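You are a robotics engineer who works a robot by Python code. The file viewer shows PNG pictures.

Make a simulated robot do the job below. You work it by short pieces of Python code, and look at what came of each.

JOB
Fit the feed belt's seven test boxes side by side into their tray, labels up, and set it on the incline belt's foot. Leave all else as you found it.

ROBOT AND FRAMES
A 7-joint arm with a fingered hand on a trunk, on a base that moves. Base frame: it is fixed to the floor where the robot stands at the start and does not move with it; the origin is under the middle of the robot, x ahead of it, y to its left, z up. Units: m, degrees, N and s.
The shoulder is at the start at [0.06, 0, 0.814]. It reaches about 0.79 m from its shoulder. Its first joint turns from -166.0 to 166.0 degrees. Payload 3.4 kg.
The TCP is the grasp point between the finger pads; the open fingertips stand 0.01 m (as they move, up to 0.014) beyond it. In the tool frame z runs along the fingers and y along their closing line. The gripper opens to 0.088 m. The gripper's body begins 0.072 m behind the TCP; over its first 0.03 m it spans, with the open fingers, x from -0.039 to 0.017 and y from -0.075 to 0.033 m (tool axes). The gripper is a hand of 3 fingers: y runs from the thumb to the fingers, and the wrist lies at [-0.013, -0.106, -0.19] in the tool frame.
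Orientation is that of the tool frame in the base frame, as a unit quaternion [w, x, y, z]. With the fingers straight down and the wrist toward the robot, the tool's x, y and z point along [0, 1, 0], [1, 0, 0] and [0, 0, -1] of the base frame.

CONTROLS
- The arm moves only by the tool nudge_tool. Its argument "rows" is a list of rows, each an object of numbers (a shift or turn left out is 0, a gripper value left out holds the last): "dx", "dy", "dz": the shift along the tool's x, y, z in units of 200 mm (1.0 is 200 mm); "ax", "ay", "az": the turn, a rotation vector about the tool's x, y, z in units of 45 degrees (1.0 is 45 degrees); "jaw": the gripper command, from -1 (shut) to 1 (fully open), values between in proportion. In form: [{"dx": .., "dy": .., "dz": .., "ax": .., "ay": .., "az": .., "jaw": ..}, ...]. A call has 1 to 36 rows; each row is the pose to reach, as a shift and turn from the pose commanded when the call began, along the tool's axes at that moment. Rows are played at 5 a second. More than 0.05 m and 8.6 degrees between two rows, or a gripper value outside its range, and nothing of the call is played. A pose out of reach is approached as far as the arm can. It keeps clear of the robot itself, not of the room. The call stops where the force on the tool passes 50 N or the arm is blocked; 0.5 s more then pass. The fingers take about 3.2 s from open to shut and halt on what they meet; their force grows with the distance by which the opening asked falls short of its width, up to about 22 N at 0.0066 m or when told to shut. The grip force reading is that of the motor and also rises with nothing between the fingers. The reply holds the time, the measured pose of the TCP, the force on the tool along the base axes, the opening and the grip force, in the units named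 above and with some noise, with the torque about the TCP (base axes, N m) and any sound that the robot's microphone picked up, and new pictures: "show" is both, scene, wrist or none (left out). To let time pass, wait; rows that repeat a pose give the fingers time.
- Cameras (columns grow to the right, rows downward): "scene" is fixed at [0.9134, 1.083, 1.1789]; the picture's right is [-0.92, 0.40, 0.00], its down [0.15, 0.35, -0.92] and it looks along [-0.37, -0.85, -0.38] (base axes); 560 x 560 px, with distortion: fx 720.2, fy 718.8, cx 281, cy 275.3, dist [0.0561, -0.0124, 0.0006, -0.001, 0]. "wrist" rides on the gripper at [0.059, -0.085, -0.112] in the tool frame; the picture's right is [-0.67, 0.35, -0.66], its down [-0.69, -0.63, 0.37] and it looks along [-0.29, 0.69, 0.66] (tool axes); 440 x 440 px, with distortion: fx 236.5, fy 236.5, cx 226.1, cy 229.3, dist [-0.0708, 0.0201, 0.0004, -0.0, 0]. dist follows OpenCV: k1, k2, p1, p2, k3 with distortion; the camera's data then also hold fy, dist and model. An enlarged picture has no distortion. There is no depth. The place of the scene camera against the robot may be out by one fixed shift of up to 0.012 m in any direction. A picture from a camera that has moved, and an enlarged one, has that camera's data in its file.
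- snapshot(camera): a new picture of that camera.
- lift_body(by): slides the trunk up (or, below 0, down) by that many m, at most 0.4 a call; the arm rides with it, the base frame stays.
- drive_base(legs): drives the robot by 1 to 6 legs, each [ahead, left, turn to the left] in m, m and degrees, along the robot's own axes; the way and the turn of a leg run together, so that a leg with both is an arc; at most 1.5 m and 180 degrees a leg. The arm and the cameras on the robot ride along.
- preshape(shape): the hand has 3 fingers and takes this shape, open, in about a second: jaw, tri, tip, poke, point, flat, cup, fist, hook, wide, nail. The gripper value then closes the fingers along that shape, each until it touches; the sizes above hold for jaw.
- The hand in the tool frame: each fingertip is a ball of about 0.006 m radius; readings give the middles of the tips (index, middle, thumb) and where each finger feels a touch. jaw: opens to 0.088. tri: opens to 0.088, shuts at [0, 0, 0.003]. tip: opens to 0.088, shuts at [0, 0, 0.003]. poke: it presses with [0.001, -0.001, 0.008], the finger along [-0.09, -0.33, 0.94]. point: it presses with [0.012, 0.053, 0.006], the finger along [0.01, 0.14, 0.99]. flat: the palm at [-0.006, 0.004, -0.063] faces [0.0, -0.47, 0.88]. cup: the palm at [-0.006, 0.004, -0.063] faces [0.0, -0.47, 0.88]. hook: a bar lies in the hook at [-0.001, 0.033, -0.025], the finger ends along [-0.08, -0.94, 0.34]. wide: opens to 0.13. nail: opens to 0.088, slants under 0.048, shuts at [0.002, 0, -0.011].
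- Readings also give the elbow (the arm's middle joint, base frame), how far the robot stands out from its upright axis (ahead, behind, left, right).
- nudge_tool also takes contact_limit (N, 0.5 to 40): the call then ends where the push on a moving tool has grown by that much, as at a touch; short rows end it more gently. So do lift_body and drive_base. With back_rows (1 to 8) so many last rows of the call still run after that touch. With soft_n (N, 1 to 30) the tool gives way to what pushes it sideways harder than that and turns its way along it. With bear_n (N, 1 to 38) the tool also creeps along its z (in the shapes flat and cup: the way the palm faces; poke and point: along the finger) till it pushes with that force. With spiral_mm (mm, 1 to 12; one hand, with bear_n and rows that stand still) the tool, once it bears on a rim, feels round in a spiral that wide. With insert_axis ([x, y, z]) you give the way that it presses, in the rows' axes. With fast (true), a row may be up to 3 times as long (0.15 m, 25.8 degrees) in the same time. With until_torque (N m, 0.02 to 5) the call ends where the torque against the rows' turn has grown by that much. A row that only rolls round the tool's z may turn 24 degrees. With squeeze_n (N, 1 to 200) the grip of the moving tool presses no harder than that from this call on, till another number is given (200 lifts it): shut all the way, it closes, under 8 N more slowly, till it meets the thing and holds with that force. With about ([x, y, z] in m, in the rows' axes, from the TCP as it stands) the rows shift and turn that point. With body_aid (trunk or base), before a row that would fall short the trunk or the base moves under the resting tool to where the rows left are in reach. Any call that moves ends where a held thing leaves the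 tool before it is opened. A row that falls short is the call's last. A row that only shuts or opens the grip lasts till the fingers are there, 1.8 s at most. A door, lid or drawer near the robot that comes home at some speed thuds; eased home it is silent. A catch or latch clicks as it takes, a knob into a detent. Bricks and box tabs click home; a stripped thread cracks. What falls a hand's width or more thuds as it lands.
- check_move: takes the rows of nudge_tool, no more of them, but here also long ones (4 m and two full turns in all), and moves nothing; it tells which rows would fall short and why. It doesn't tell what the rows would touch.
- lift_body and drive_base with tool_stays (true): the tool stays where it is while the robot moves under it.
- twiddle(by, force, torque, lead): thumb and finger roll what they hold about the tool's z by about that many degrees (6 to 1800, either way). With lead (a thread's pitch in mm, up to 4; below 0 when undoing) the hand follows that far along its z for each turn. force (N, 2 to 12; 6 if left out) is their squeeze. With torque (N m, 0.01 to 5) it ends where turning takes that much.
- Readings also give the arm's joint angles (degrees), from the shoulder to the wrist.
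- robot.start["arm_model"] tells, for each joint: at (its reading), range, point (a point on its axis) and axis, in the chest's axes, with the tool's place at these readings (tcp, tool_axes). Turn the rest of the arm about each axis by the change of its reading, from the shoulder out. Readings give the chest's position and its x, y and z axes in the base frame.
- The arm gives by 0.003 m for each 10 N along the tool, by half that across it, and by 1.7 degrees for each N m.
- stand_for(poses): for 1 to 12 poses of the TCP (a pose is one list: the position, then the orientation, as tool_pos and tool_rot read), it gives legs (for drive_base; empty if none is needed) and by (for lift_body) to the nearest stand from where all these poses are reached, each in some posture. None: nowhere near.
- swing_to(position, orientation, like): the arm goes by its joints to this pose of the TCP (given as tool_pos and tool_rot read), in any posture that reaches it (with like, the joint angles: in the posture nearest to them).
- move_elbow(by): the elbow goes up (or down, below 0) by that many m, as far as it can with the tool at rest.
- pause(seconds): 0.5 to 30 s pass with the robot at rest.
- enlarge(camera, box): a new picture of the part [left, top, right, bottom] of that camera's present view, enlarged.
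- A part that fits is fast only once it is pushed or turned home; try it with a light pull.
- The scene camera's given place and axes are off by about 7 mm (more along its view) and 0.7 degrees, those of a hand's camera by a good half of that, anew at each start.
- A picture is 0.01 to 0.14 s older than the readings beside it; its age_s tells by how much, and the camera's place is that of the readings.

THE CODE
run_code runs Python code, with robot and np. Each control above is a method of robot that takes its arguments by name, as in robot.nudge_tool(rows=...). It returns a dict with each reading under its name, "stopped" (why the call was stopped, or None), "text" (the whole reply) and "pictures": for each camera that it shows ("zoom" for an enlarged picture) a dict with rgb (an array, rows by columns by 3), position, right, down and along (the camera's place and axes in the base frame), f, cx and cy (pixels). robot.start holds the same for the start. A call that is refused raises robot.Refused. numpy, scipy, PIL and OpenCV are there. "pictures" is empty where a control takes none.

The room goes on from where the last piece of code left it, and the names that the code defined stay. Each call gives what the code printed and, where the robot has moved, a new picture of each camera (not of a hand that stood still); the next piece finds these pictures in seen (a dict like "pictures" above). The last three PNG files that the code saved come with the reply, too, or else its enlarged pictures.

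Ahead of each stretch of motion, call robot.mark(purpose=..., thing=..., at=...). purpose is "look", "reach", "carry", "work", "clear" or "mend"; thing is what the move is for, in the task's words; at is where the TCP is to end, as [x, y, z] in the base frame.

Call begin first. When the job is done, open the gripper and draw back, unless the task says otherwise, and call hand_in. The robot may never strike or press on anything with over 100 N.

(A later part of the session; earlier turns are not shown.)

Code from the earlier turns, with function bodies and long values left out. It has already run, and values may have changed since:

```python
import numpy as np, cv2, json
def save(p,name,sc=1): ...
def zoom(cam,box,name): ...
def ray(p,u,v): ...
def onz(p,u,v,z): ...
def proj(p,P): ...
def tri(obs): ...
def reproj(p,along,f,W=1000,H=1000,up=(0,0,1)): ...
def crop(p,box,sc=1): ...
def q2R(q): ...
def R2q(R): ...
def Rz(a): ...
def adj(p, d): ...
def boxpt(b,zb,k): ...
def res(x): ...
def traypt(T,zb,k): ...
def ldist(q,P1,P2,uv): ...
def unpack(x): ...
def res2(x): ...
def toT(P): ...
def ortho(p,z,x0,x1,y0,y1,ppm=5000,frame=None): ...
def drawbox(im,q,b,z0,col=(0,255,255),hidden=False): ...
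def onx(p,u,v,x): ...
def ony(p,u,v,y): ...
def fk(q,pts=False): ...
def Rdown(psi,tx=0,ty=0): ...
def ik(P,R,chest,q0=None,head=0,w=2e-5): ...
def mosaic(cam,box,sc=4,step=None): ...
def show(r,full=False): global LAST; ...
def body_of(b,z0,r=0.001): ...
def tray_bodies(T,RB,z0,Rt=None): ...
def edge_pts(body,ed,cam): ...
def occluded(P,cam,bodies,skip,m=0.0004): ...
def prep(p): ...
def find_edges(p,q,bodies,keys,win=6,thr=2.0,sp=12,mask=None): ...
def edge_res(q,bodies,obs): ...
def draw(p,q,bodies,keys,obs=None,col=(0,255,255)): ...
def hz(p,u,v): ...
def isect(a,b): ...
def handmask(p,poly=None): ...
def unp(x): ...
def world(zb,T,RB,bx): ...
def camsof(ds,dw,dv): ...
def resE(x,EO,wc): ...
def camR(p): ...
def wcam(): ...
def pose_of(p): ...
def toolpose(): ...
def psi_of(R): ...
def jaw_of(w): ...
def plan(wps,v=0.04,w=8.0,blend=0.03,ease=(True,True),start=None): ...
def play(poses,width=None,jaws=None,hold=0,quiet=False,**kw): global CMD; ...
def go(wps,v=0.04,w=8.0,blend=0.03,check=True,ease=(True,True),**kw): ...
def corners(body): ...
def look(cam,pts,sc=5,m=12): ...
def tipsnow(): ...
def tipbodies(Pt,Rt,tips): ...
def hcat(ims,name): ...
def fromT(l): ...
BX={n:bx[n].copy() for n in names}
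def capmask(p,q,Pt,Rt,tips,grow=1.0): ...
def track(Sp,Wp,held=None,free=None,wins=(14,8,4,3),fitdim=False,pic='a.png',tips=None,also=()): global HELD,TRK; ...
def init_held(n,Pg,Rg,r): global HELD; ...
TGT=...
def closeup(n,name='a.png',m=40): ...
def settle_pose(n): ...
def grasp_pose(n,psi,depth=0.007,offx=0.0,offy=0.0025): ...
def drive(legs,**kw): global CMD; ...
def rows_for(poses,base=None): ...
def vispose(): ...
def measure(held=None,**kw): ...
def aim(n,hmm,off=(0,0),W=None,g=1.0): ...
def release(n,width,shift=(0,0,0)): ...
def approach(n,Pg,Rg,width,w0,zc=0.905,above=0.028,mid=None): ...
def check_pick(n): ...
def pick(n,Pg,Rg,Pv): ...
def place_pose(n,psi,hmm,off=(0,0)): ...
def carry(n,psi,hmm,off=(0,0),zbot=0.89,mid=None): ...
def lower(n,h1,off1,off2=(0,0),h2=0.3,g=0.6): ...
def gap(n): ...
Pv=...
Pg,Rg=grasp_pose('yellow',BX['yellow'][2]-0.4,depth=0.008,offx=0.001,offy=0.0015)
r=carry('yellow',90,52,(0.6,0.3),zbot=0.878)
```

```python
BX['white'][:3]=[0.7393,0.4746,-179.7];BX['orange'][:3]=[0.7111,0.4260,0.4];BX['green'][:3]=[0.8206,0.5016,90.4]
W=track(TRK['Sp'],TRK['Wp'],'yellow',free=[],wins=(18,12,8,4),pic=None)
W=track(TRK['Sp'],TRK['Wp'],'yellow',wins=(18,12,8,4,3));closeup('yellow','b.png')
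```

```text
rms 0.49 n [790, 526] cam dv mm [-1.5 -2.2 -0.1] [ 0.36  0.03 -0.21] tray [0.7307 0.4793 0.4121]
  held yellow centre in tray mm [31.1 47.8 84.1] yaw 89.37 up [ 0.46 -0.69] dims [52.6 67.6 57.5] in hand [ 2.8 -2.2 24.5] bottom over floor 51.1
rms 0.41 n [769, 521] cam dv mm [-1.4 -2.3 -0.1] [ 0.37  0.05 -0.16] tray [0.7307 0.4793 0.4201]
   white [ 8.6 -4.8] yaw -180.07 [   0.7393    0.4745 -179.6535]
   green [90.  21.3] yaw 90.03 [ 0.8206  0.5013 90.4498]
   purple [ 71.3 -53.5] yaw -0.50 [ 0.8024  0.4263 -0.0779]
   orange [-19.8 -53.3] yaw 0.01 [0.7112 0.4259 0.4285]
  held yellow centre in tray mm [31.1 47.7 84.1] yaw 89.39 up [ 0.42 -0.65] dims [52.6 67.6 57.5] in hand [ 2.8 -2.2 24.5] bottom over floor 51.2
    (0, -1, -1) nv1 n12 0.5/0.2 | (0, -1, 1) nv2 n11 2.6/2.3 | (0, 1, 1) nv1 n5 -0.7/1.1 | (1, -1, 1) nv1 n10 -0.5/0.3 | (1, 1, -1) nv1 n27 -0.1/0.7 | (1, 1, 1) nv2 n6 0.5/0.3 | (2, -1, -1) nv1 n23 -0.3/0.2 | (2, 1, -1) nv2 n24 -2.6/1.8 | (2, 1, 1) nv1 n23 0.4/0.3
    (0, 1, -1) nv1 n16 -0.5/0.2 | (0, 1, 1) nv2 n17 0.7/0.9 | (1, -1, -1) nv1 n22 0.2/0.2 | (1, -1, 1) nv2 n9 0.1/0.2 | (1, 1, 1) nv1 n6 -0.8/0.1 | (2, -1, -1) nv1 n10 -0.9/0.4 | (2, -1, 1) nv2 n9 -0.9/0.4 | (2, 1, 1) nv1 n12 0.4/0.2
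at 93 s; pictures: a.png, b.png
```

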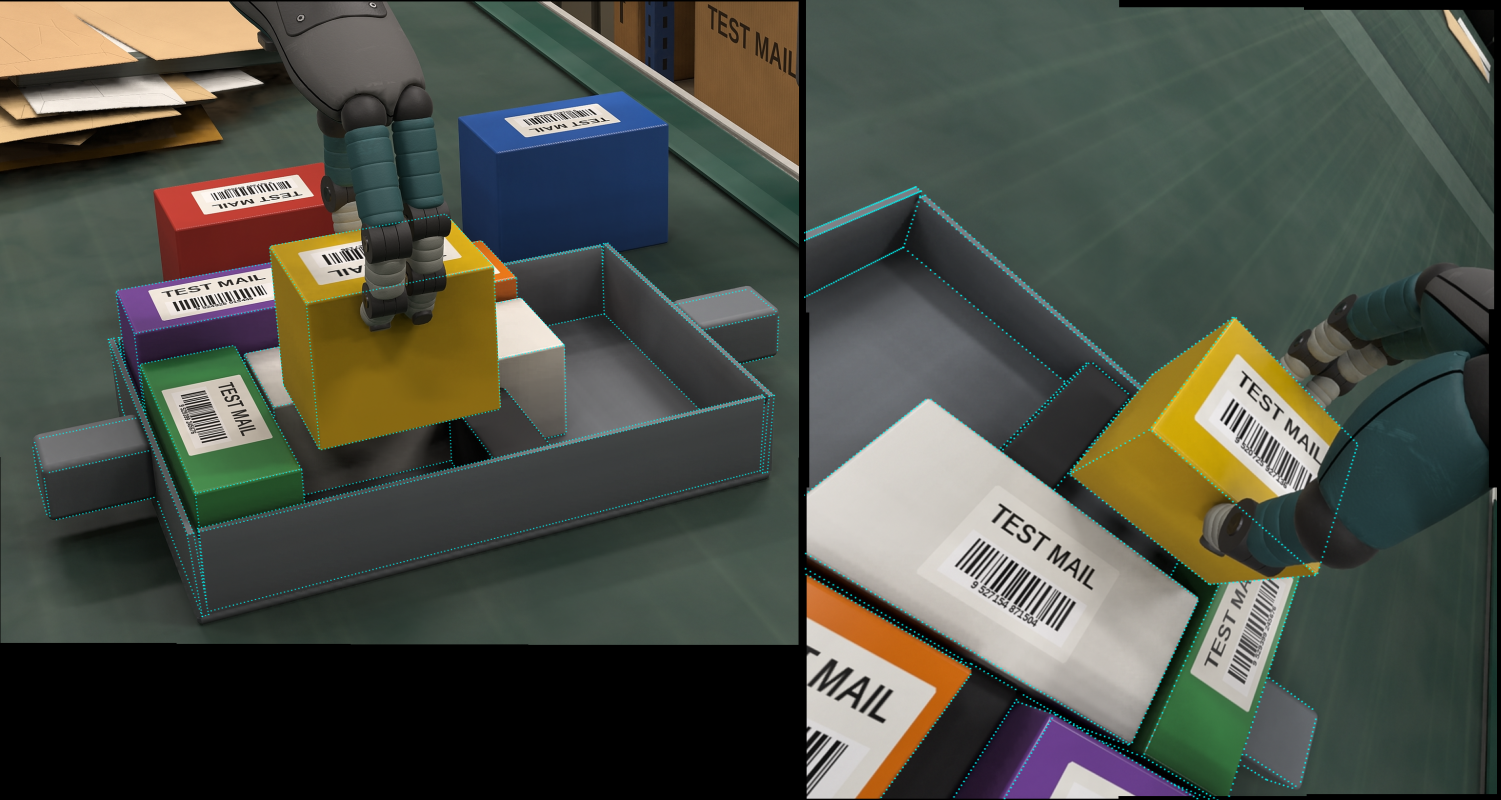

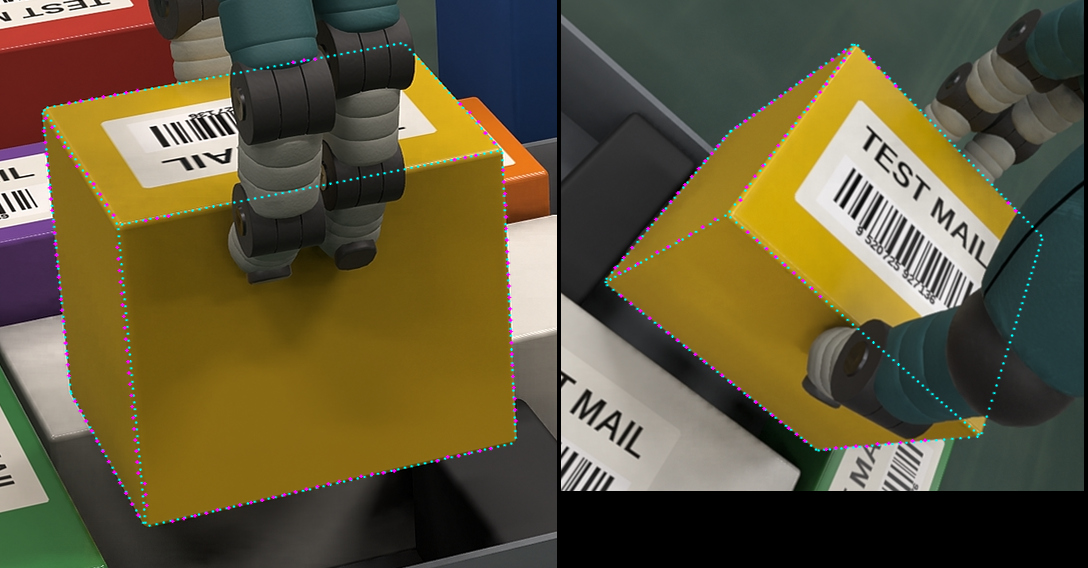

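```python
r=go([aim('yellow',47.5,(0,0.4),g=0.6),aim('yellow',43.5,(0.2,0.4),g=0.6)],v=0.006,blend=0.002,contact_limit=3,ease=(False,False))
W=measure('yellow',wins=(14,8,4,3))
def offs(n): return toT(TRK['W'][n][0])[:2]*1000-TGT[n]
if not r['stopped'] and np.abs(offs('yellow')-[0.6,0.4]).max()<2.2:
    r=lower('yellow',41,(0.6,0.4),(0.5,0.0))
```

```text
t 93.9 stop None pos [0.7691, 0.5289, 0.9013] psi 90.2 z [ 0.006 -0.002 -1.   ] F [0.4, 0.3, -1.7] M [-0.04, 0.01, 0.03] w 0.0471 gf 9.9
   q [6.1, 76.9, 76.2, 46.9, -40.7, 67.1, -58.0] base [0.2045, 0.246, -0.1] chest [0.2026, 0.2469, 1.0348] {'touch': [[0.005, 0.0263, 0.0029], [-0.0088, 0.026, 0.003], [0.0003, -0.0258, 0.0026]], "joints allow a turn about the tool's z of": [140.0, -10.0]}
   rows 2 true [0.7693 0.5288 0.9015] err mm [ 0.5  0.7 -0.2] deg [0.2  0.05 0.18] tips [[0.005, 0.0297, 0.003], [-0.0093, 0.0299, 0.0035], [-0.0004, -0.0299, 0.0024]]
rms 0.42 n [759, 506] cam dv mm [-2.2 -2.  -0.1] [ 0.38  0.04 -0.28] tray [0.7307 0.4793 0.4294]
   white [ 8.6 -4.8] yaw -179.97 [   0.7393    0.4746 -179.541 ]
   green [90.  21.3] yaw 90.03 [ 0.8206  0.5013 90.4549]
   purple [ 71.3 -53.6] yaw -0.31 [0.8024 0.4263 0.1238]
   orange [-19.9 -53.3] yaw -0.03 [0.7112 0.4259 0.4036]
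  held yellow centre in tray mm [35.8 47.3 74.8] yaw 89.25 up [ 0.08 -0.27] dims [52.6 67.6 57.5] in hand [ 3.3 -1.9 24.9] bottom over floor 42.3
t 96.8 stop None pos [0.7693, 0.5301, 0.8604] psi 90.8 z [ 0.004 -0.004 -1.   ] F [0.5, -0.1, -0.4] M [0.0, 0.02, 0.01] w 0.0471 gf 10.0
   q [6.3, 80.4, 74.2, 48.2, -41.0, 63.3, -60.2] base [0.2045, 0.246, -0.1] chest [0.2026, 0.2469, 1.0348] {'touch': [[0.0046, 0.0267, 0.003], [-0.0089, 0.026, 0.0031], [0.0004, -0.0268, 0.0029]], "joints allow a turn about the tool's z of": [150.0, -10.0]}
   rows 9 true [0.7683 0.5295 0.8607] err mm [-0.2  1.1  1.1] deg [0.42 0.05 0.09] tips [[0.005, 0.0297, 0.003], [-0.0093, 0.0299, 0.0035], [-0.0004, -0.0299, 0.0024]]
rms 0.38 n [700, 390] cam dv mm [-1.5 -1.7 -0.4] [ 0.35 -0.05 -0.03] tray [0.7307 0.4793 0.4603]
   white [ 8.6 -4.9] yaw -180.08 [   0.7393    0.4745 -179.6188]
   green [90.1 21.2] yaw 90.00 [ 0.8206  0.5012 90.4611]
   purple [ 71.2 -53.6] yaw -0.49 [ 0.8023  0.4262 -0.0329]
   orange [-19.9 -53.4] yaw 0.13 [0.7112 0.4257 0.5931]
  held yellow centre in tray mm [35.5 48.3 33.6] yaw 90.12 up [-0.07 -0.18] dims [52.6 67.6 57.5] in hand [ 2.6 -1.5 25.2] bottom over floor 1.1
touch [[0.0046, 0.0267, 0.003], [-0.0089, 0.026, 0.0031], [0.0004, -0.0268, 0.0029]]
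at 97 s; pictures: scene, wrist, a.png
```

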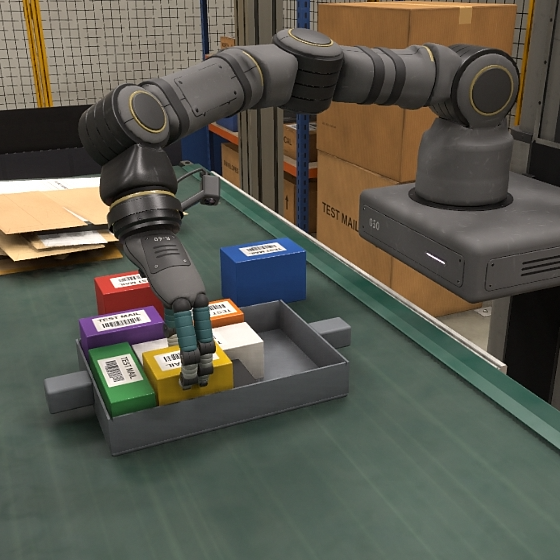

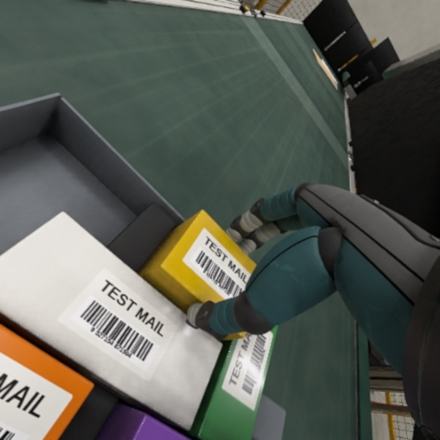

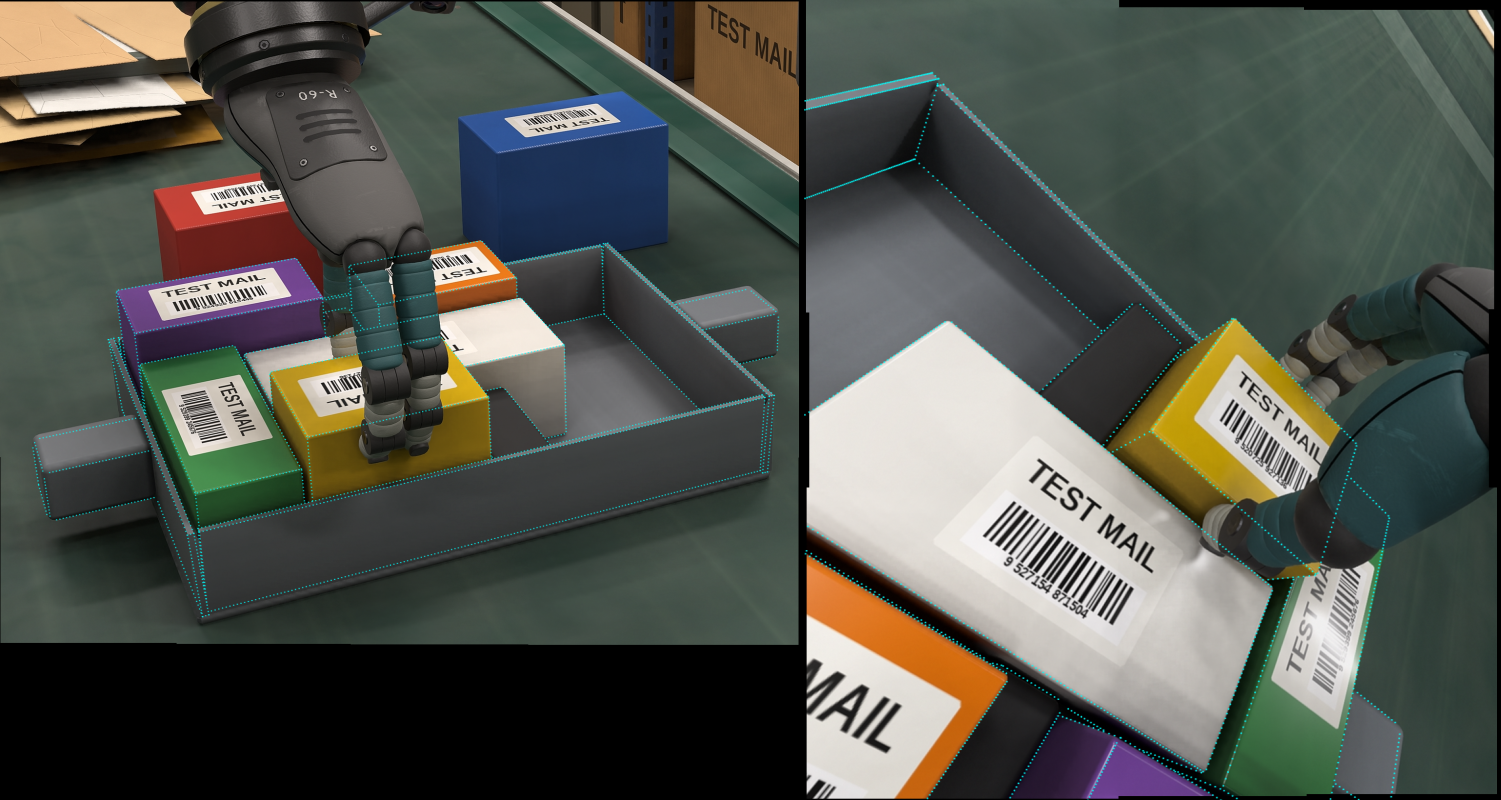

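```python
r=release('yellow',0.070,(0,0,-0.0007))
if r['grasp_force']<2 and not r['stopped']:
    Pg,Rg=grasp_pose('red',90+BX['red'][2]-0.3,depth=0.009,offx=0.001,offy=0.0015)
    r=approach('red',Pg,Rg,0.070,0.070,zc=0.90,above=0.026)
    Pv,Rv=check_pick('red')
```

```text
t 98.1 stop None pos [0.7694, 0.528, 0.8589] psi 90.8 z [ 0.004 -0.004 -1.   ] F [-0.3, 0.3, 0.2] M [-0.01, -0.01, 0.0] w 0.0706 gf 0.1
   q [6.5, 80.4, 74.1, 48.5, -41.0, 63.1, -60.2] base [0.2045, 0.246, -0.1] chest [0.2025, 0.2469, 1.0348] {"joints allow a turn about the tool's z of": [150.0, -10.0]}
   rows 2 true [0.7684 0.5295 0.8601] err mm [-0.1  1.   1.2] deg [0.36 0.01 0.25] tips [[0.0048, 0.0405, 0.0032], [-0.009, 0.0413, 0.0026], [0.0002, -0.0417, 0.0029]]
touch None
t 100.5 stop None pos [0.7598, 0.3109, 0.8751] psi 90.2 z [ 0.002  0.    -1.   ] F [-0.7, 0.2, -0.7] M [-0.02, -0.02, 0.0] w 0.0707 gf 0.1
   q [40.7, 78.1, 79.6, 67.2, -39.7, 71.6, -73.0] base [0.2045, 0.246, -0.1] chest [0.2027, 0.2468, 1.0346] {"joints allow a turn about the tool's z of": [210.0, -30.0]}
   rows 9 true [0.7608 0.3111 0.8751] err mm [-0.2 -0.7 -0.3] deg [-0.   -0.16  0.53] tips [[0.0048, 0.0405, 0.0032], [-0.009, 0.0413, 0.0026], [0.0002, -0.0417, 0.0029]]
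rms 0.33 n [900, 171] cam dv mm [-0.9  0.3  1. ] [0.16 0.04 0.15] tray [0.7306 0.4794 0.4354]
   white [ 8.6 -5.1] yaw -179.92 [   0.7392    0.4743 -179.4825]
   green [90.1 21.2] yaw 90.06 [ 0.8206  0.5012 90.497 ]
   purple [ 70.9 -53.9] yaw 0.70 [0.802  0.426  1.1358]
   orange [-19.8 -53.9] yaw 0.64 [0.7113 0.4253 1.0793]
   yellow [35.2 47.3] yaw 90.53 [ 0.7655  0.527  90.9683]
   red [  30.  -169.3] yaw -0.03 [0.762  0.3103 0.4024]
vis-cmd mm [-1.3  0.1  1. ] psi 90.6385580088319 box in tool [-2.2 -1.7 47.7]
at 101 s; pictures: scene, wrist, a.png
```

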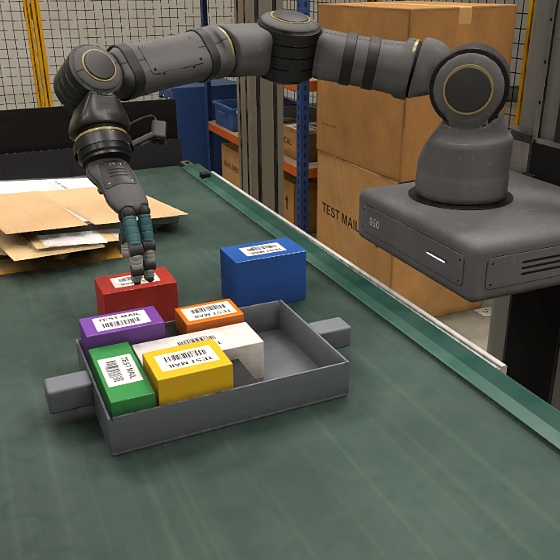

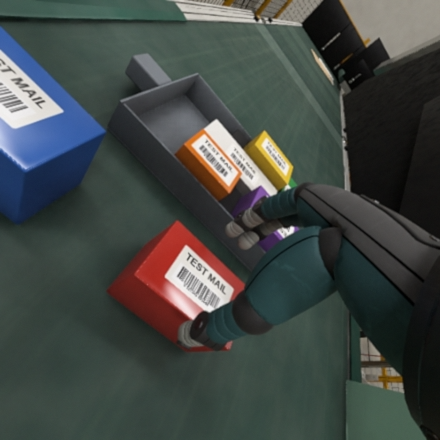

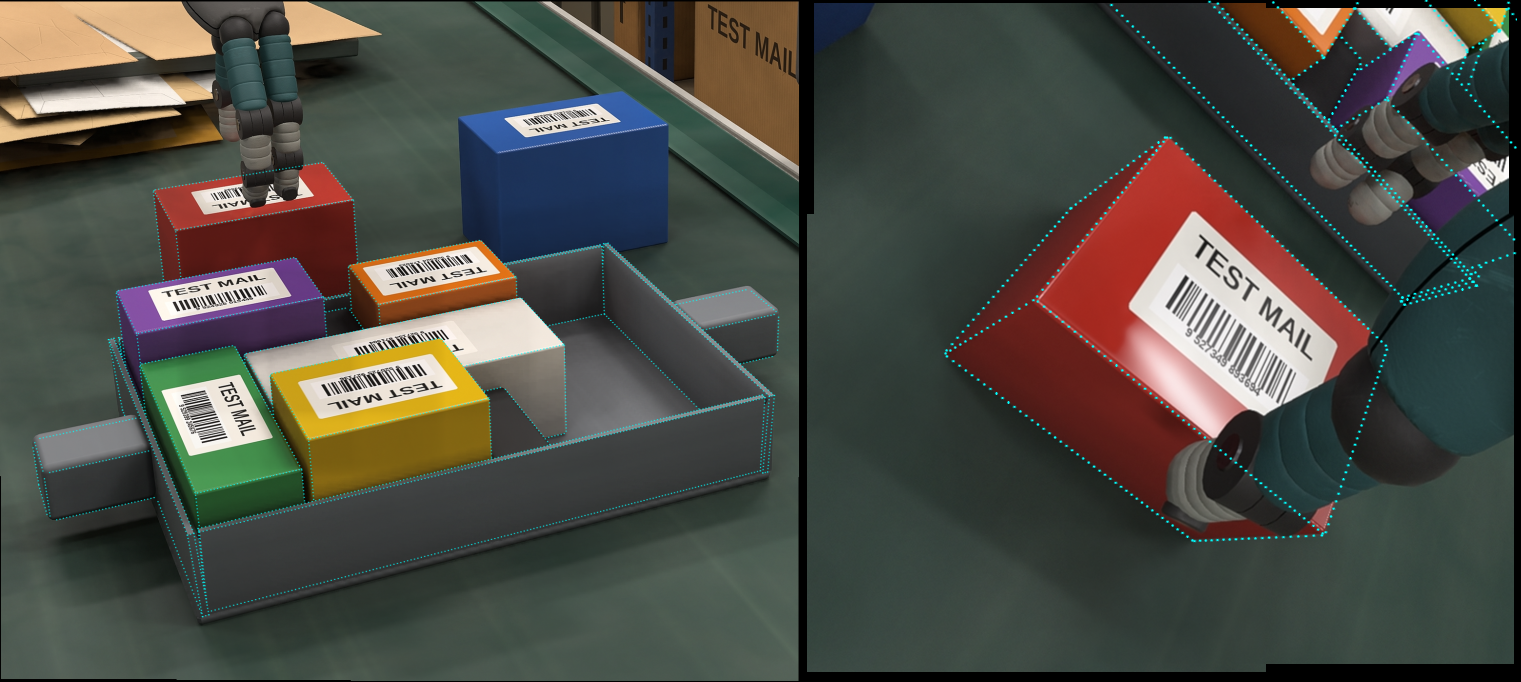

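```python
Pg,Rg=grasp_pose('red',90+BX['red'][2]-0.5,depth=0.009,offx=0.001,offy=0.001)
pick('red',Pg,Rg,Pv)
r=carry('red',90,48,(1.0,0.3),zbot=0.89)
W=measure('red',wins=(18,12,8,4,3))
```

```text
t 101.9 stop None pos [0.7612, 0.3107, 0.85] psi 89.9 z [ 0.  0. -1.] F [0.2, 0.5, 0.3] M [0.02, -0.01, -0.03] w 0.0707 gf 0.0
   q [40.5, 80.2, 77.7, 67.5, -40.4, 69.1, -73.9] base [0.2045, 0.246, -0.1] chest [0.2027, 0.2468, 1.0346] {"joints allow a turn about the tool's z of": [210.0, -30.0]}
   rows 4 true [0.7615 0.3114 0.8507] err mm [-0.3  0.1  2. ] deg [-0.02  0.02  0.06] tips [[0.0048, 0.0405, 0.0032], [-0.009, 0.0413, 0.0026], [0.0002, -0.0417, 0.0029]]
t 103.8 stop None pos [0.7613, 0.309, 0.8503] psi 89.9 z [ 0.  0. -1.] F [0.2, 0.5, 0.1] M [-0.02, -0.02, 0.02] w 0.047 gf 10.0
   q [40.6, 80.2, 77.6, 67.6, -40.4, 69.0, -74.0] base [0.2045, 0.246, -0.1] chest [0.2028, 0.2467, 1.0345] {'mean force': [-0.08, 0.08, 0.03], 'touch': [[0.0048, 0.0234, 0.004], [-0.009, 0.0252, 0.0028], [-0.0005, -0.028, 0.0019]], "joints allow a turn about the tool's z of": [210.0, -30.0]}
   rows 1 true [0.7619 0.3099 0.8503] err mm [ 0.1 -1.4  1.6] deg [0.   0.06 0.11] tips [[0.0047, 0.0279, 0.0037], [-0.0089, 0.0297, 0.0037], [0.0003, -0.0321, 0.0029]]
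touch [[0.0048, 0.0234, 0.004], [-0.009, 0.0252, 0.0028], [-0.0005, -0.028, 0.0019]]
t 106.6 stop None pos [0.6625, 0.5293, 0.9022] psi 89.9 z [ 0.  0. -1.] F [0.4, -1.2, -0.1] M [-0.01, 0.01, -0.01] w 0.0469 gf 9.5
   q [25.4, 65.0, 77.6, 90.2, -40.4, 48.3, -41.7] base [0.2045, 0.246, -0.1] chest [0.2023, 0.2471, 1.0349] {'touch': [[0.005, 0.0252, 0.0029], [-0.0087, 0.0232, 0.004], [0.0002, -0.0279, 0.0026]], "joints allow a turn about the tool's z of": [190.0, -70.0]}
   rows 11 true [0.6626 0.53   0.9005] err mm [-0.7  1.6 -0.5] deg [-0.1  -0.01  0.1 ] tips [[0.0047, 0.0279, 0.0037], [-0.0094, 0.0283, 0.003], [0.0003, -0.0321, 0.0029]]
rms 0.38 n [803, 446] cam dv mm [-0.8 -2.2  1.3] [ 0.23  0.08 -0.06] tray [0.7307 0.4793 0.4965]
   white [ 8.6 -4.9] yaw -179.74 [   0.7393    0.4744 -179.2471]
   green [90.1 21.3] yaw 89.97 [ 0.8206  0.5013 90.4633]
   purple [ 70.9 -53.9] yaw 0.66 [0.802  0.4259 1.1594]
   orange [-19.7 -53.4] yaw -0.16 [0.7114 0.4257 0.3355]
   yellow [35.2 47.5] yaw 90.45 [ 0.7655  0.5271 90.9439]
  held red centre in tray mm [-66.5  46.9  77.8] yaw -0.30 up [-0.14 -0.16] dims [83.6 52.6 53.5] in hand [-1.1 -4.3 20.9] bottom over floor 47.2
at 107 s; pictures: scene, wrist, a.png
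```

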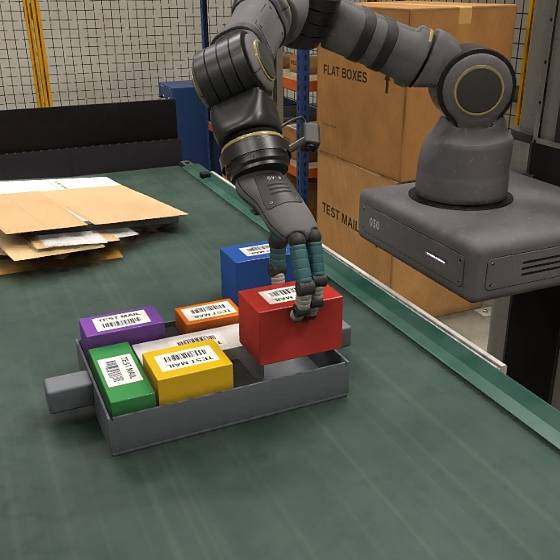

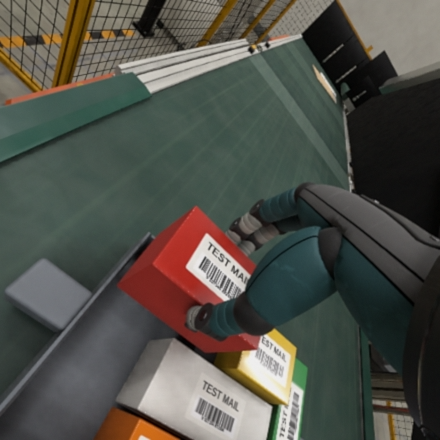

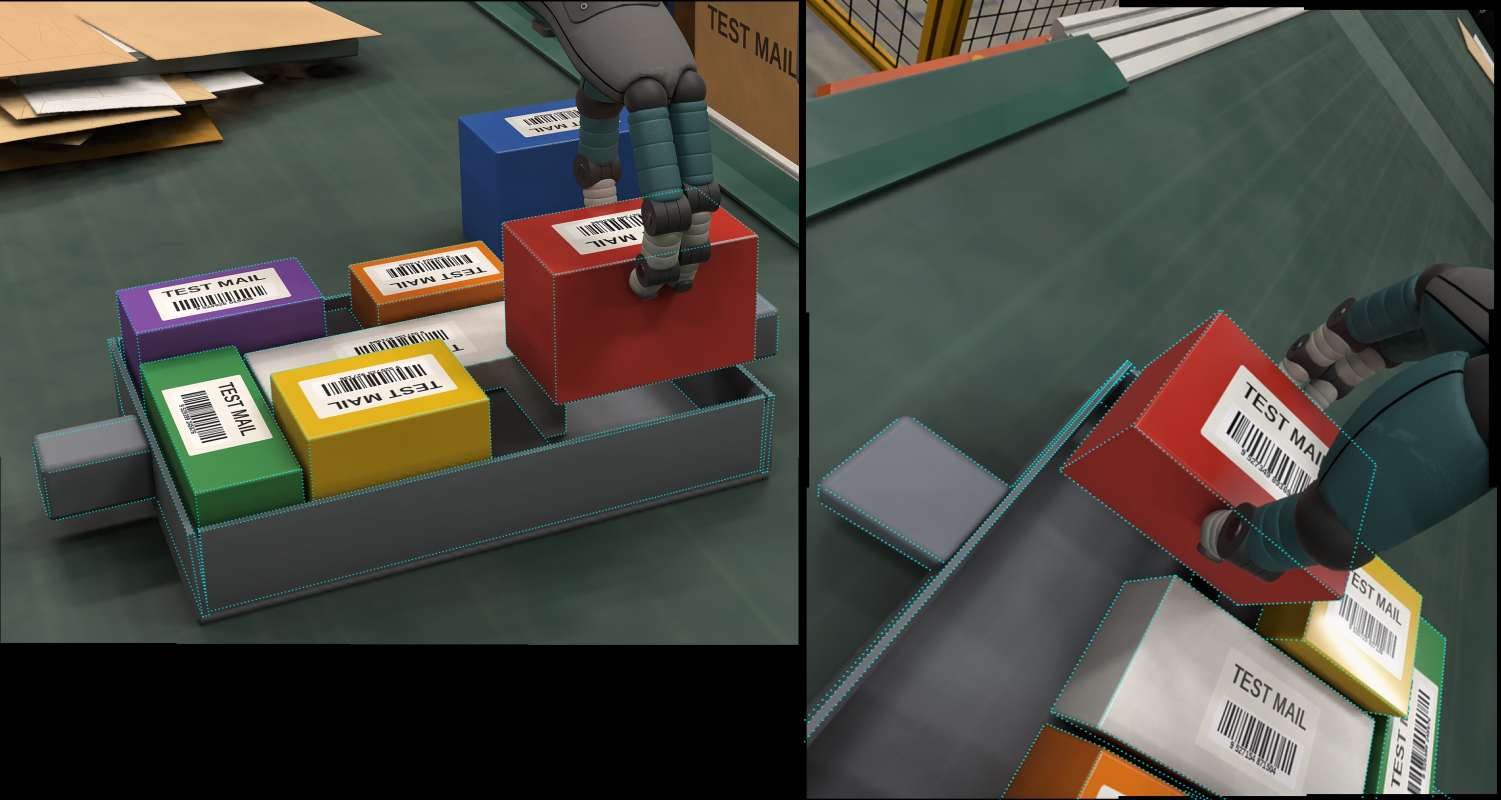

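```python
r=lower('red',42,(-1.0,0.5),(-0.2,0.6),h2=0.0)
```

```text
t 109.0 stop None pos [0.662, 0.5287, 0.855] psi 90.3 z [ 0.  0. -1.] F [-0.1, -0.3, -1.9] M [0.04, -0.03, -0.01] w 0.0469 gf 10.0
   q [24.4, 69.3, 73.9, 91.2, -43.7, 44.0, -42.9] base [0.2045, 0.246, -0.1] chest [0.203, 0.2471, 1.0331] {'touch': [[0.0055, 0.0245, 0.003], [-0.0089, 0.0238, 0.0039], [-0.0001, -0.0277, 0.0035]], "joints allow a turn about the tool's z of": [200.0, -70.0]}
   rows 9 true [0.6628 0.5296 0.855 ] err mm [0.2 0.1 1.5] deg [0.06 0.05 0.34] tips [[0.0047, 0.0279, 0.0037], [-0.0094, 0.0283, 0.003], [0.0003, -0.0321, 0.0029]]
rms 0.40 n [735, 360] cam dv mm [-2.3 -1.5  0.9] [ 0.24 -0.13  0.07] tray [0.7307 0.4793 0.4961]
   white [ 8.7 -4.9] yaw -179.76 [   0.7394    0.4745 -179.2599]
   green [90.1 21.1] yaw 89.98 [ 0.8206  0.5012 90.4762]
   purple [ 70.9 -54. ] yaw 0.64 [0.802  0.426  1.1379]
   orange [-19.8 -53.5] yaw -0.20 [0.7113 0.4257 0.2989]
   yellow [35.2 47.3] yaw 90.43 [ 0.7654  0.527  90.9275]
  held red centre in tray mm [-67.7  47.3  32.3] yaw 0.18 up [-0.36 -0.54] dims [83.6 52.6 53.5] in hand [ 0.2 -3.5 20.9] bottom over floor 1.4
touch [[0.0055, 0.0245, 0.003], [-0.0089, 0.0238, 0.0039], [-0.0001, -0.0277, 0.0035]]
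at 109 s; pictures: scene, wrist, a.png
```

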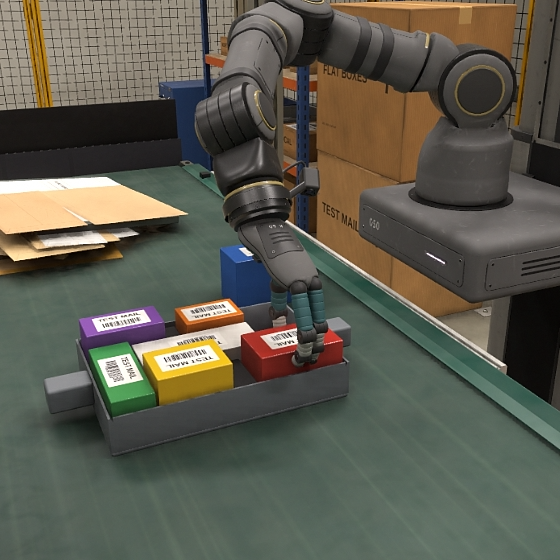

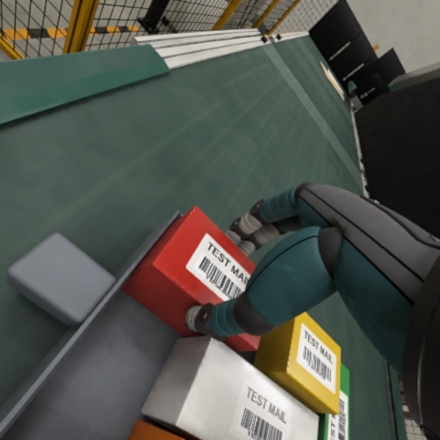

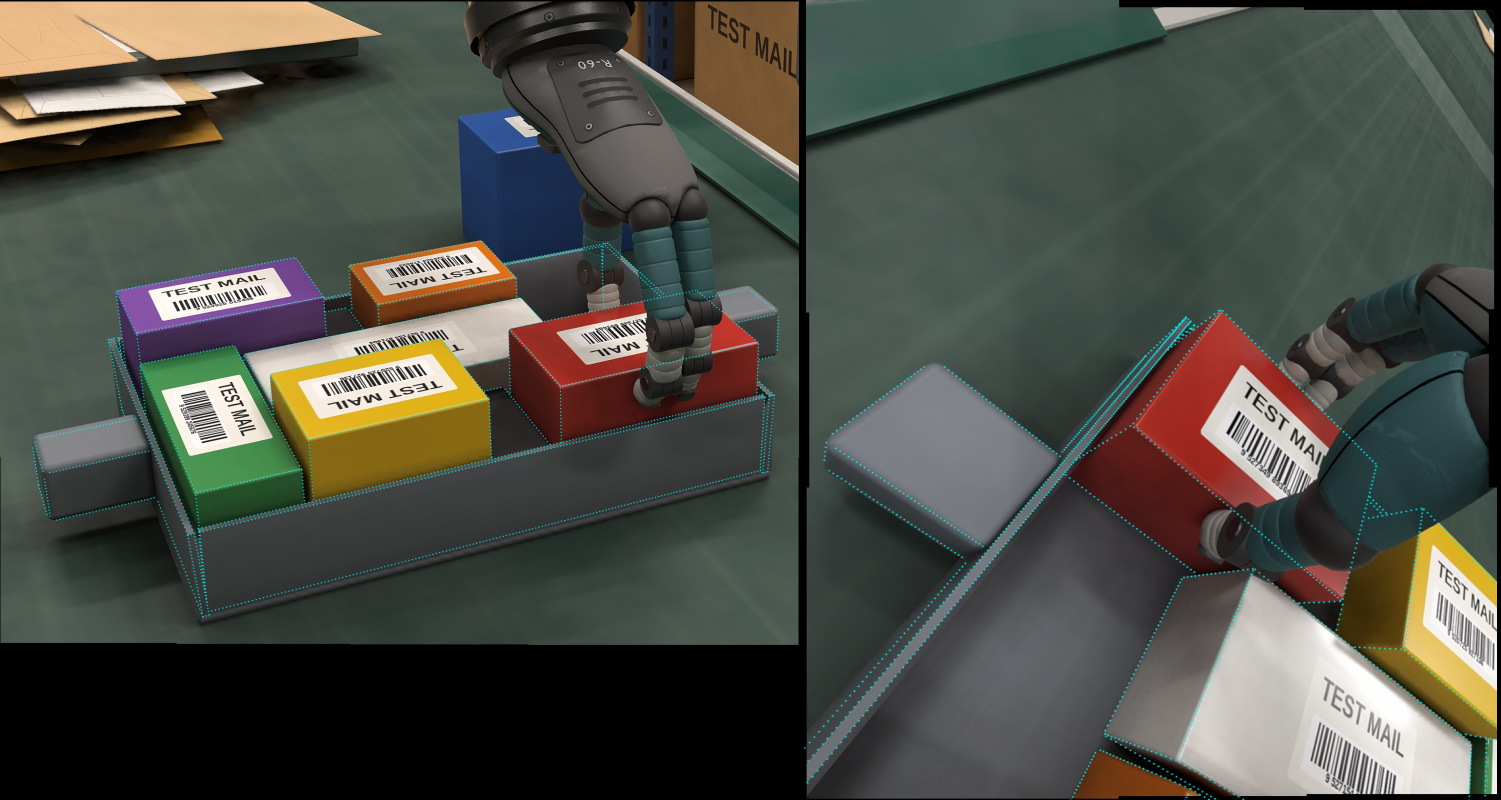

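```python
r=release('red',0.072,(0.0003,0.0008,-0.001))
if r['grasp_force']<2 and not r['stopped']:
    Pg,Rg=grasp_pose('blue',90+BX['blue'][2]-0.4,depth=0.008,offx=0.001,offy=0.0015)
    r=approach('blue',Pg,Rg,0.072,0.072,zc=0.905,above=0.024)
    Pv,Rv=check_pick('blue')
```

```text
t 110.4 stop None pos [0.6626, 0.5296, 0.8533] psi 90.3 z [ 0.  0. -1.] F [0.1, -0.5, 0.3] M [0.01, 0.01, -0.01] w 0.0729 gf 0.0
   q [24.0, 69.5, 73.6, 91.1, -43.9, 43.8, -42.8] base [0.2045, 0.246, -0.1] chest [0.203, 0.247, 1.0332] {"joints allow a turn about the tool's z of": [200.0, -70.0]}
   rows 2 true [0.6615 0.5313 0.8538] err mm [-1.5  1.   1.3] deg [ 0.01 -0.06  0.34] tips [[0.0053, 0.0422, 0.0042], [-0.0092, 0.0417, 0.0027], [-0.0004, -0.0433, 0.0031]]
touch None
t 113.7 stop None pos [0.6019, 0.3117, 0.8865] psi 90.3 z [ 0.  0. -1.] F [-0.3, 0.6, 0.2] M [0.02, 0.0, 0.0] w 0.0718 gf 0.0
   q [72.8, 68.9, 87.7, 117.1, -39.4, 56.7, -61.3] base [0.2045, 0.246, -0.1] chest [0.2019, 0.2469, 1.0348] {"joints allow a turn about the tool's z of": [70.0, -140.0]}
   rows 10 true [0.6024 0.3111 0.8861] err mm [ 1.   0.6 -0.2] deg [0.03 0.01 0.37] tips [[0.0053, 0.0422, 0.0042], [-0.0092, 0.0417, 0.0027], [-0.0001, -0.0425, 0.0035]]
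rms 0.37 n [939, 171] cam dv mm [-1.1 -0.2  1.1] [-0.09 -0.16  0.09] tray [0.7307 0.4794 0.432 ]
   white [ 8.7 -5.3] yaw -179.91 [   0.7394    0.4742 -179.4777]
   green [90.1 21.2] yaw 90.06 [ 0.8206  0.5012 90.4963]
   purple [ 70.9 -53.9] yaw 0.67 [0.802  0.426  1.0974]
   orange [-19.8 -54.1] yaw 0.57 [0.7112 0.4252 0.9996]
   yellow [35.2 47.3] yaw 90.54 [ 0.7654  0.527  90.9698]
   red [-67.8  47.3] yaw 0.76 [0.6625 0.5262 1.1872]
   blue [-129.5 -169.6] yaw 0.13 [0.6024 0.3088 0.5658]
vis-cmd mm [0.  0.3 0.9] psi 90.60037569987713 box in tool [-0.8 -1.9 52.7]
at 114 s; pictures: scene, wrist, a.png
```

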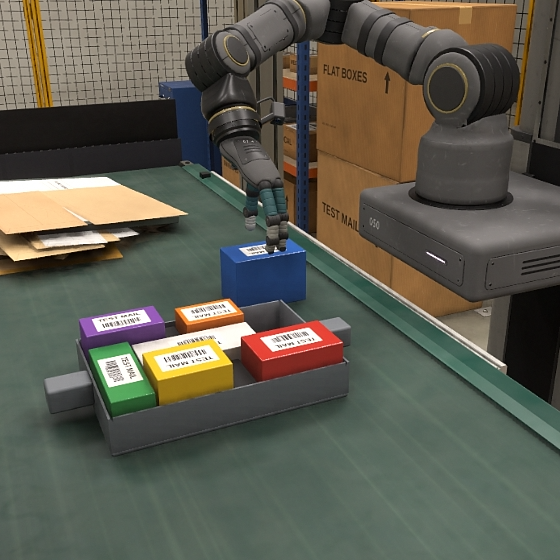

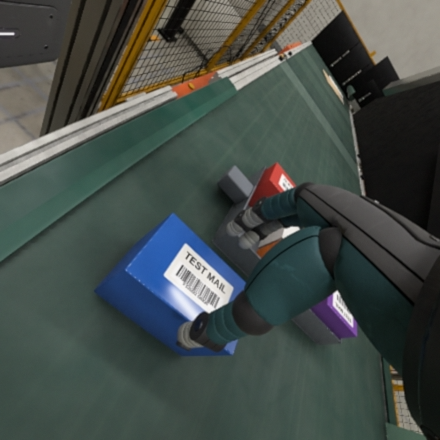

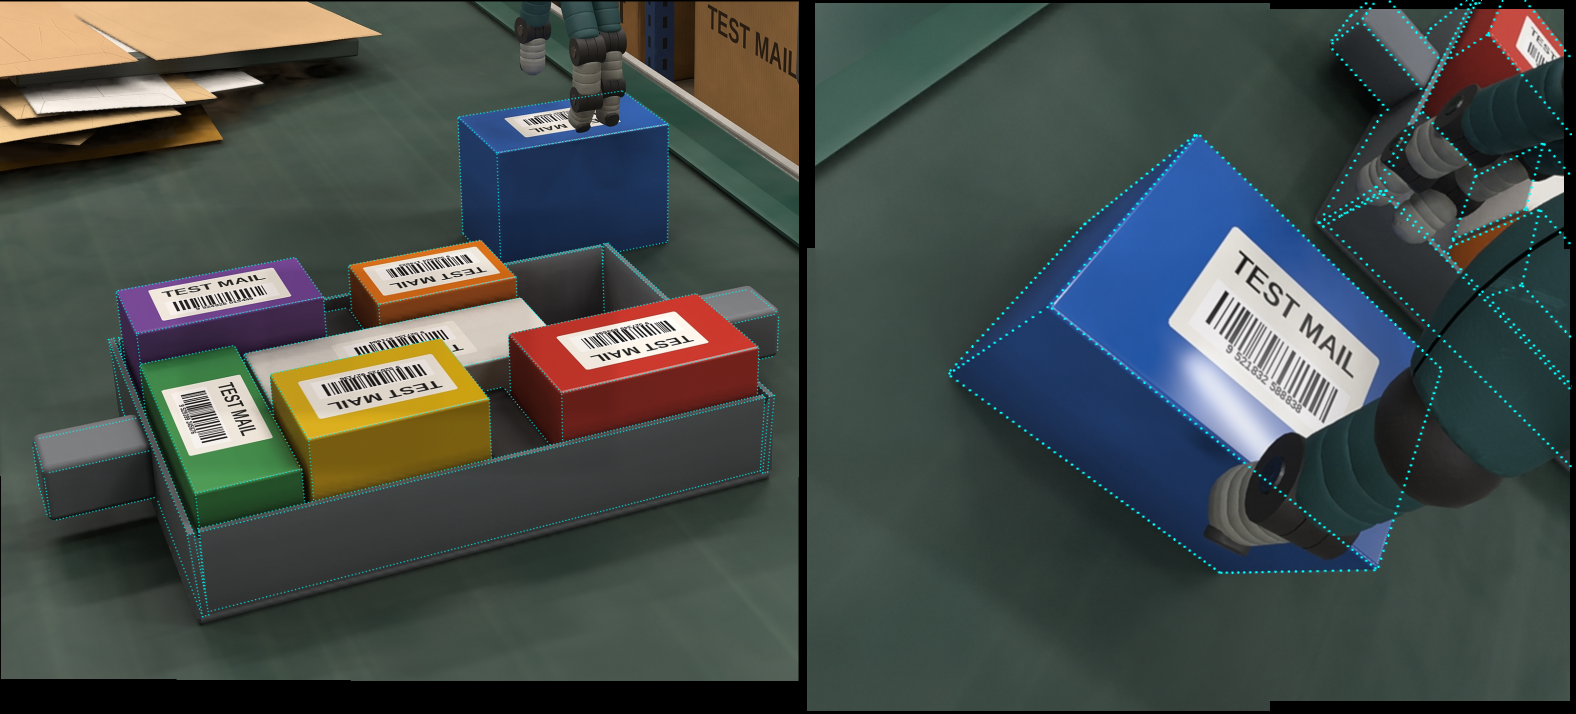

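```python
Pg,Rg=grasp_pose('blue',90+BX['blue'][2]-0.4,depth=0.0088,offx=0.001,offy=0.0015)
pick('blue',Pg,Rg,Pv)
r=carry('blue',0,60,(-0.3,-1.0),zbot=0.878)
W=measure('blue',wins=(18,12,8,4,3))
```

```text
t 114.9 stop None pos [0.6013, 0.311, 0.8611] psi 90.3 z [ 0.  0. -1.] F [0.4, 0.1, 0.0] M [-0.02, 0.0, 0.01] w 0.0718 gf 0.1
   q [71.8, 70.2, 83.8, 117.8, -41.6, 53.6, -62.3] base [0.2045, 0.246, -0.1] chest [0.202, 0.2469, 1.0348] {"joints allow a turn about the tool's z of": [70.0, -140.0]}
   rows 4 true [0.6017 0.3123 0.8607] err mm [ 0.3  2.1 -0.3] deg [-0.05  0.03  0.32] tips [[0.0053, 0.0422, 0.0042], [-0.0092, 0.0417, 0.0027], [-0.0001, -0.0425, 0.0035]]
t 116.7 stop None pos [0.6013, 0.3108, 0.861] psi 90.3 z [ 0.  0. -1.] F [0.0, -0.4, 0.2] M [-0.01, 0.0, -0.03] w 0.0498 gf 10.6
   q [71.8, 70.2, 83.8, 117.8, -41.6, 53.6, -62.3] base [0.2045, 0.246, -0.1] chest [0.202, 0.2469, 1.0348] {'mean force': [-0.04, 0.07, -0.05], 'touch': [[0.0051, 0.0255, 0.0027], [-0.01, 0.0263, 0.002], [0.0004, -0.0301, 0.0018]], "joints allow a turn about the tool's z of": [70.0, -140.0]}
   rows 1 true [0.6018 0.312  0.8606] err mm [ 0.4  1.9 -0.4] deg [-0.08  0.02  0.31] tips [[0.0056, 0.0289, 0.0027], [-0.0094, 0.0301, 0.0025], [0.0002, -0.0335, 0.0024]]
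touch [[0.0051, 0.0255, 0.0027], [-0.01, 0.0263, 0.002], [0.0004, -0.0301, 0.0018]]
t 121.3 stop None pos [0.6534, 0.4506, 0.9251] psi 0.5 z [-0.     0.003 -1.   ] F [0.7, -0.1, -0.8] M [-0.02, -0.04, 0.01] w 0.0495 gf 9.7
   q [11.0, 14.4, 48.2, 119.1, -62.9, 33.6, 82.2] base [0.2045, 0.246, -0.1] chest [0.2013, 0.2465, 1.0339] {'touch': [[0.0053, 0.0254, 0.0038], [-0.009, 0.0261, 0.0024], [0.0001, -0.0295, 0.0022]], "joints allow a turn about the tool's z of": [130.0, -210.0]}
   rows 16 true [0.653  0.4502 0.926 ] err mm [ 1.5 -1.   0.8] deg [ 0.26 -0.09  0.52] tips [[0.0056, 0.0289, 0.0027], [-0.0094, 0.0301, 0.0025], [0.0002, -0.0335, 0.0024]]
rms 0.40 n [927, 531] cam dv mm [-0.8  0.  -0. ] [-0.11  0.03 -0.2 ] tray [0.7306 0.4793 0.4633]
   white [ 8.8 -4.9] yaw -180.17 [   0.7394    0.4744 -179.7059]
   green [90.2 21.4] yaw 90.01 [ 0.8206  0.5014 90.4693]
   purple [ 71.  -53.8] yaw 0.65 [0.802  0.4261 1.1141]
   orange [-19.8 -53.9] yaw 0.53 [0.7112 0.4252 0.9916]
   yellow [35.3 47.7] yaw 90.29 [ 0.7655  0.5273 90.7523]
   red [-67.5  48. ] yaw 0.49 [0.6627 0.5267 0.9565]
  held blue centre in tray mm [-81.7 -29.6  96.7] yaw -90.32 up [ 0.05 -0.63] dims [92.5 55.6 65.5] in hand [-1.4 -4.  27.4] bottom over floor 59.8
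at 121 s; pictures: scene, wrist, a.png
```

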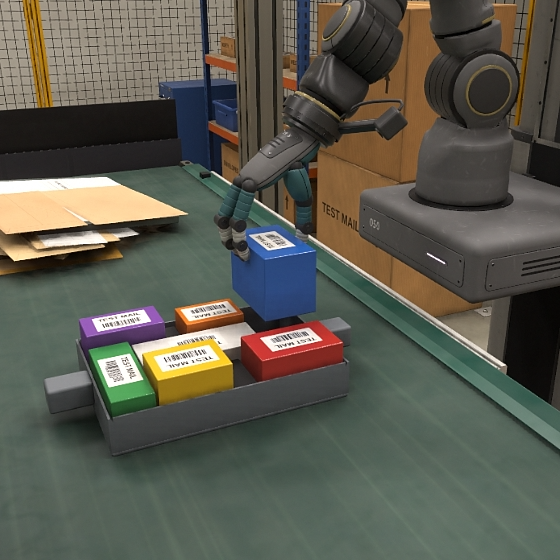

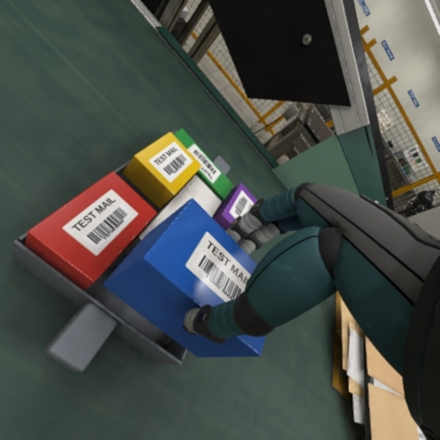

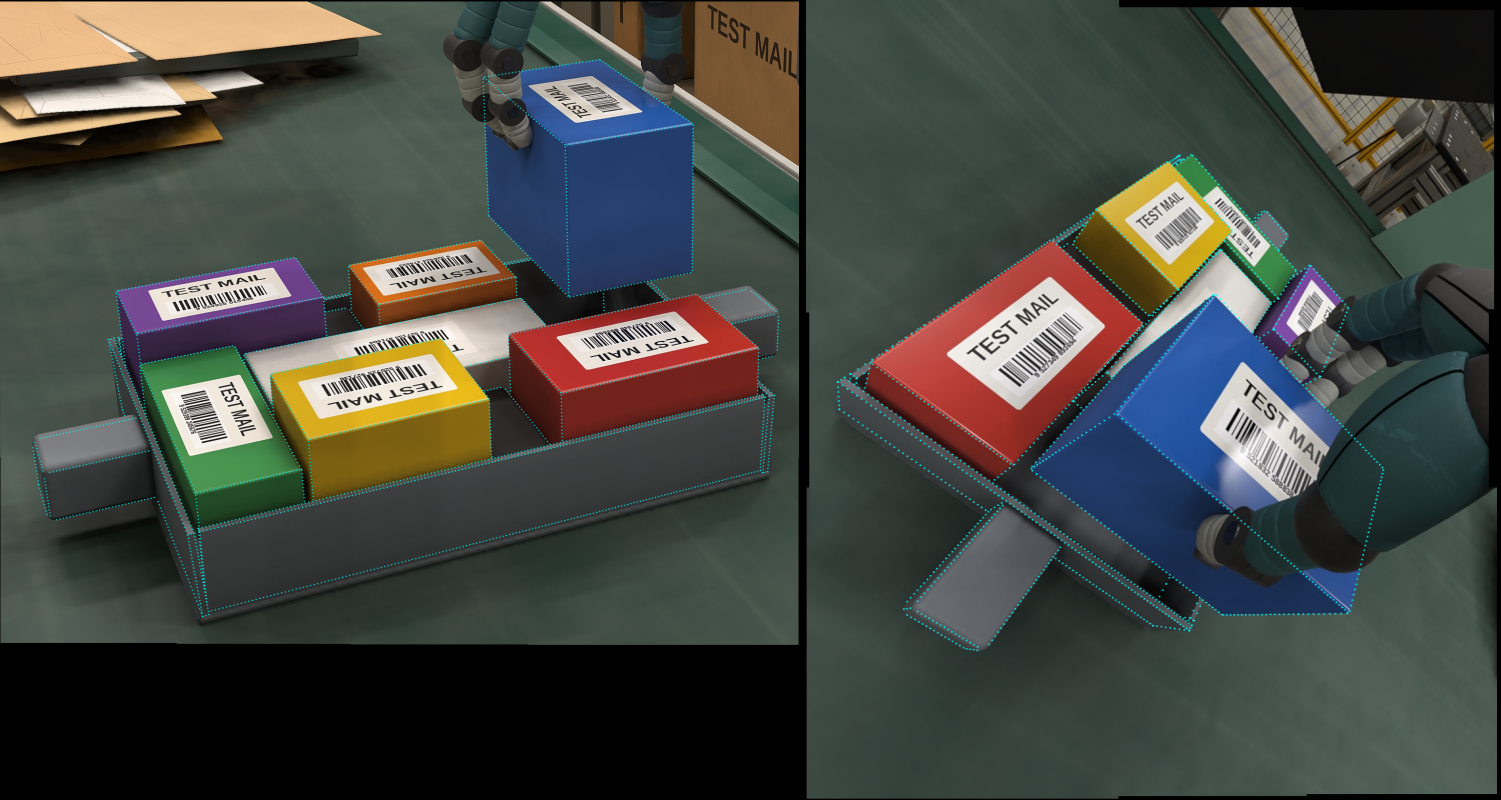

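```python
r=lower('blue',54,(-0.4,-0.2),(0,0.4),h2=0.3)
```

```text
t 124.4 stop None pos [0.6531, 0.4534, 0.8654] psi 0.3 z [ 0.    -0.006 -1.   ] F [0.0, -0.4, -0.5] M [-0.02, -0.01, 0.03] w 0.0496 gf 9.6
   q [2.2, 23.9, 40.2, 120.5, -82.4, 33.4, 100.7] base [0.2045, 0.246, -0.1] chest [0.2014, 0.2465, 1.0339] {'touch': [[0.0051, 0.0261, 0.0032], [-0.0091, 0.026, 0.0028], [-0.0003, -0.0305, 0.0029]], "joints allow a turn about the tool's z of": [150.0, -30.0]}
   rows 12 true [0.6525 0.4548 0.866 ] err mm [0.2 0.8 0.9] deg [0.16 0.13 0.31] tips [[0.0056, 0.0289, 0.0027], [-0.0094, 0.0301, 0.0025], [0.0002, -0.0335, 0.0024]]
rms 0.41 n [821, 448] cam dv mm [-0.8 -1.   0.3] [-0.06 -0.07 -0.2 ] tray [0.7306 0.4793 0.4791]
   white [ 8.7 -5. ] yaw -180.05 [   0.7394    0.4743 -179.5754]
   green [90.1 21.3] yaw 89.99 [ 0.8206  0.5013 90.4679]
   purple [ 70.9 -53.8] yaw 0.63 [0.802  0.426  1.1133]
   orange [-19.9 -53.9] yaw 0.57 [0.7112 0.4252 1.0469]
   yellow [35.2 47.7] yaw 90.22 [ 0.7655  0.5272 90.6963]
   red [-67.6  47.8] yaw 0.37 [0.6626 0.5265 0.8504]
  held blue centre in tray mm [-82.1 -27.   37.2] yaw -89.63 up [0.3  0.83] dims [92.5 55.6 65.5] in hand [-3.1 -3.7 26.9] bottom over floor 0.1
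touch [[0.0051, 0.0261, 0.0032], [-0.0091, 0.026, 0.0028], [-0.0003, -0.0305, 0.0029]]
at 124 s; pictures: scene, wrist, a.png
```

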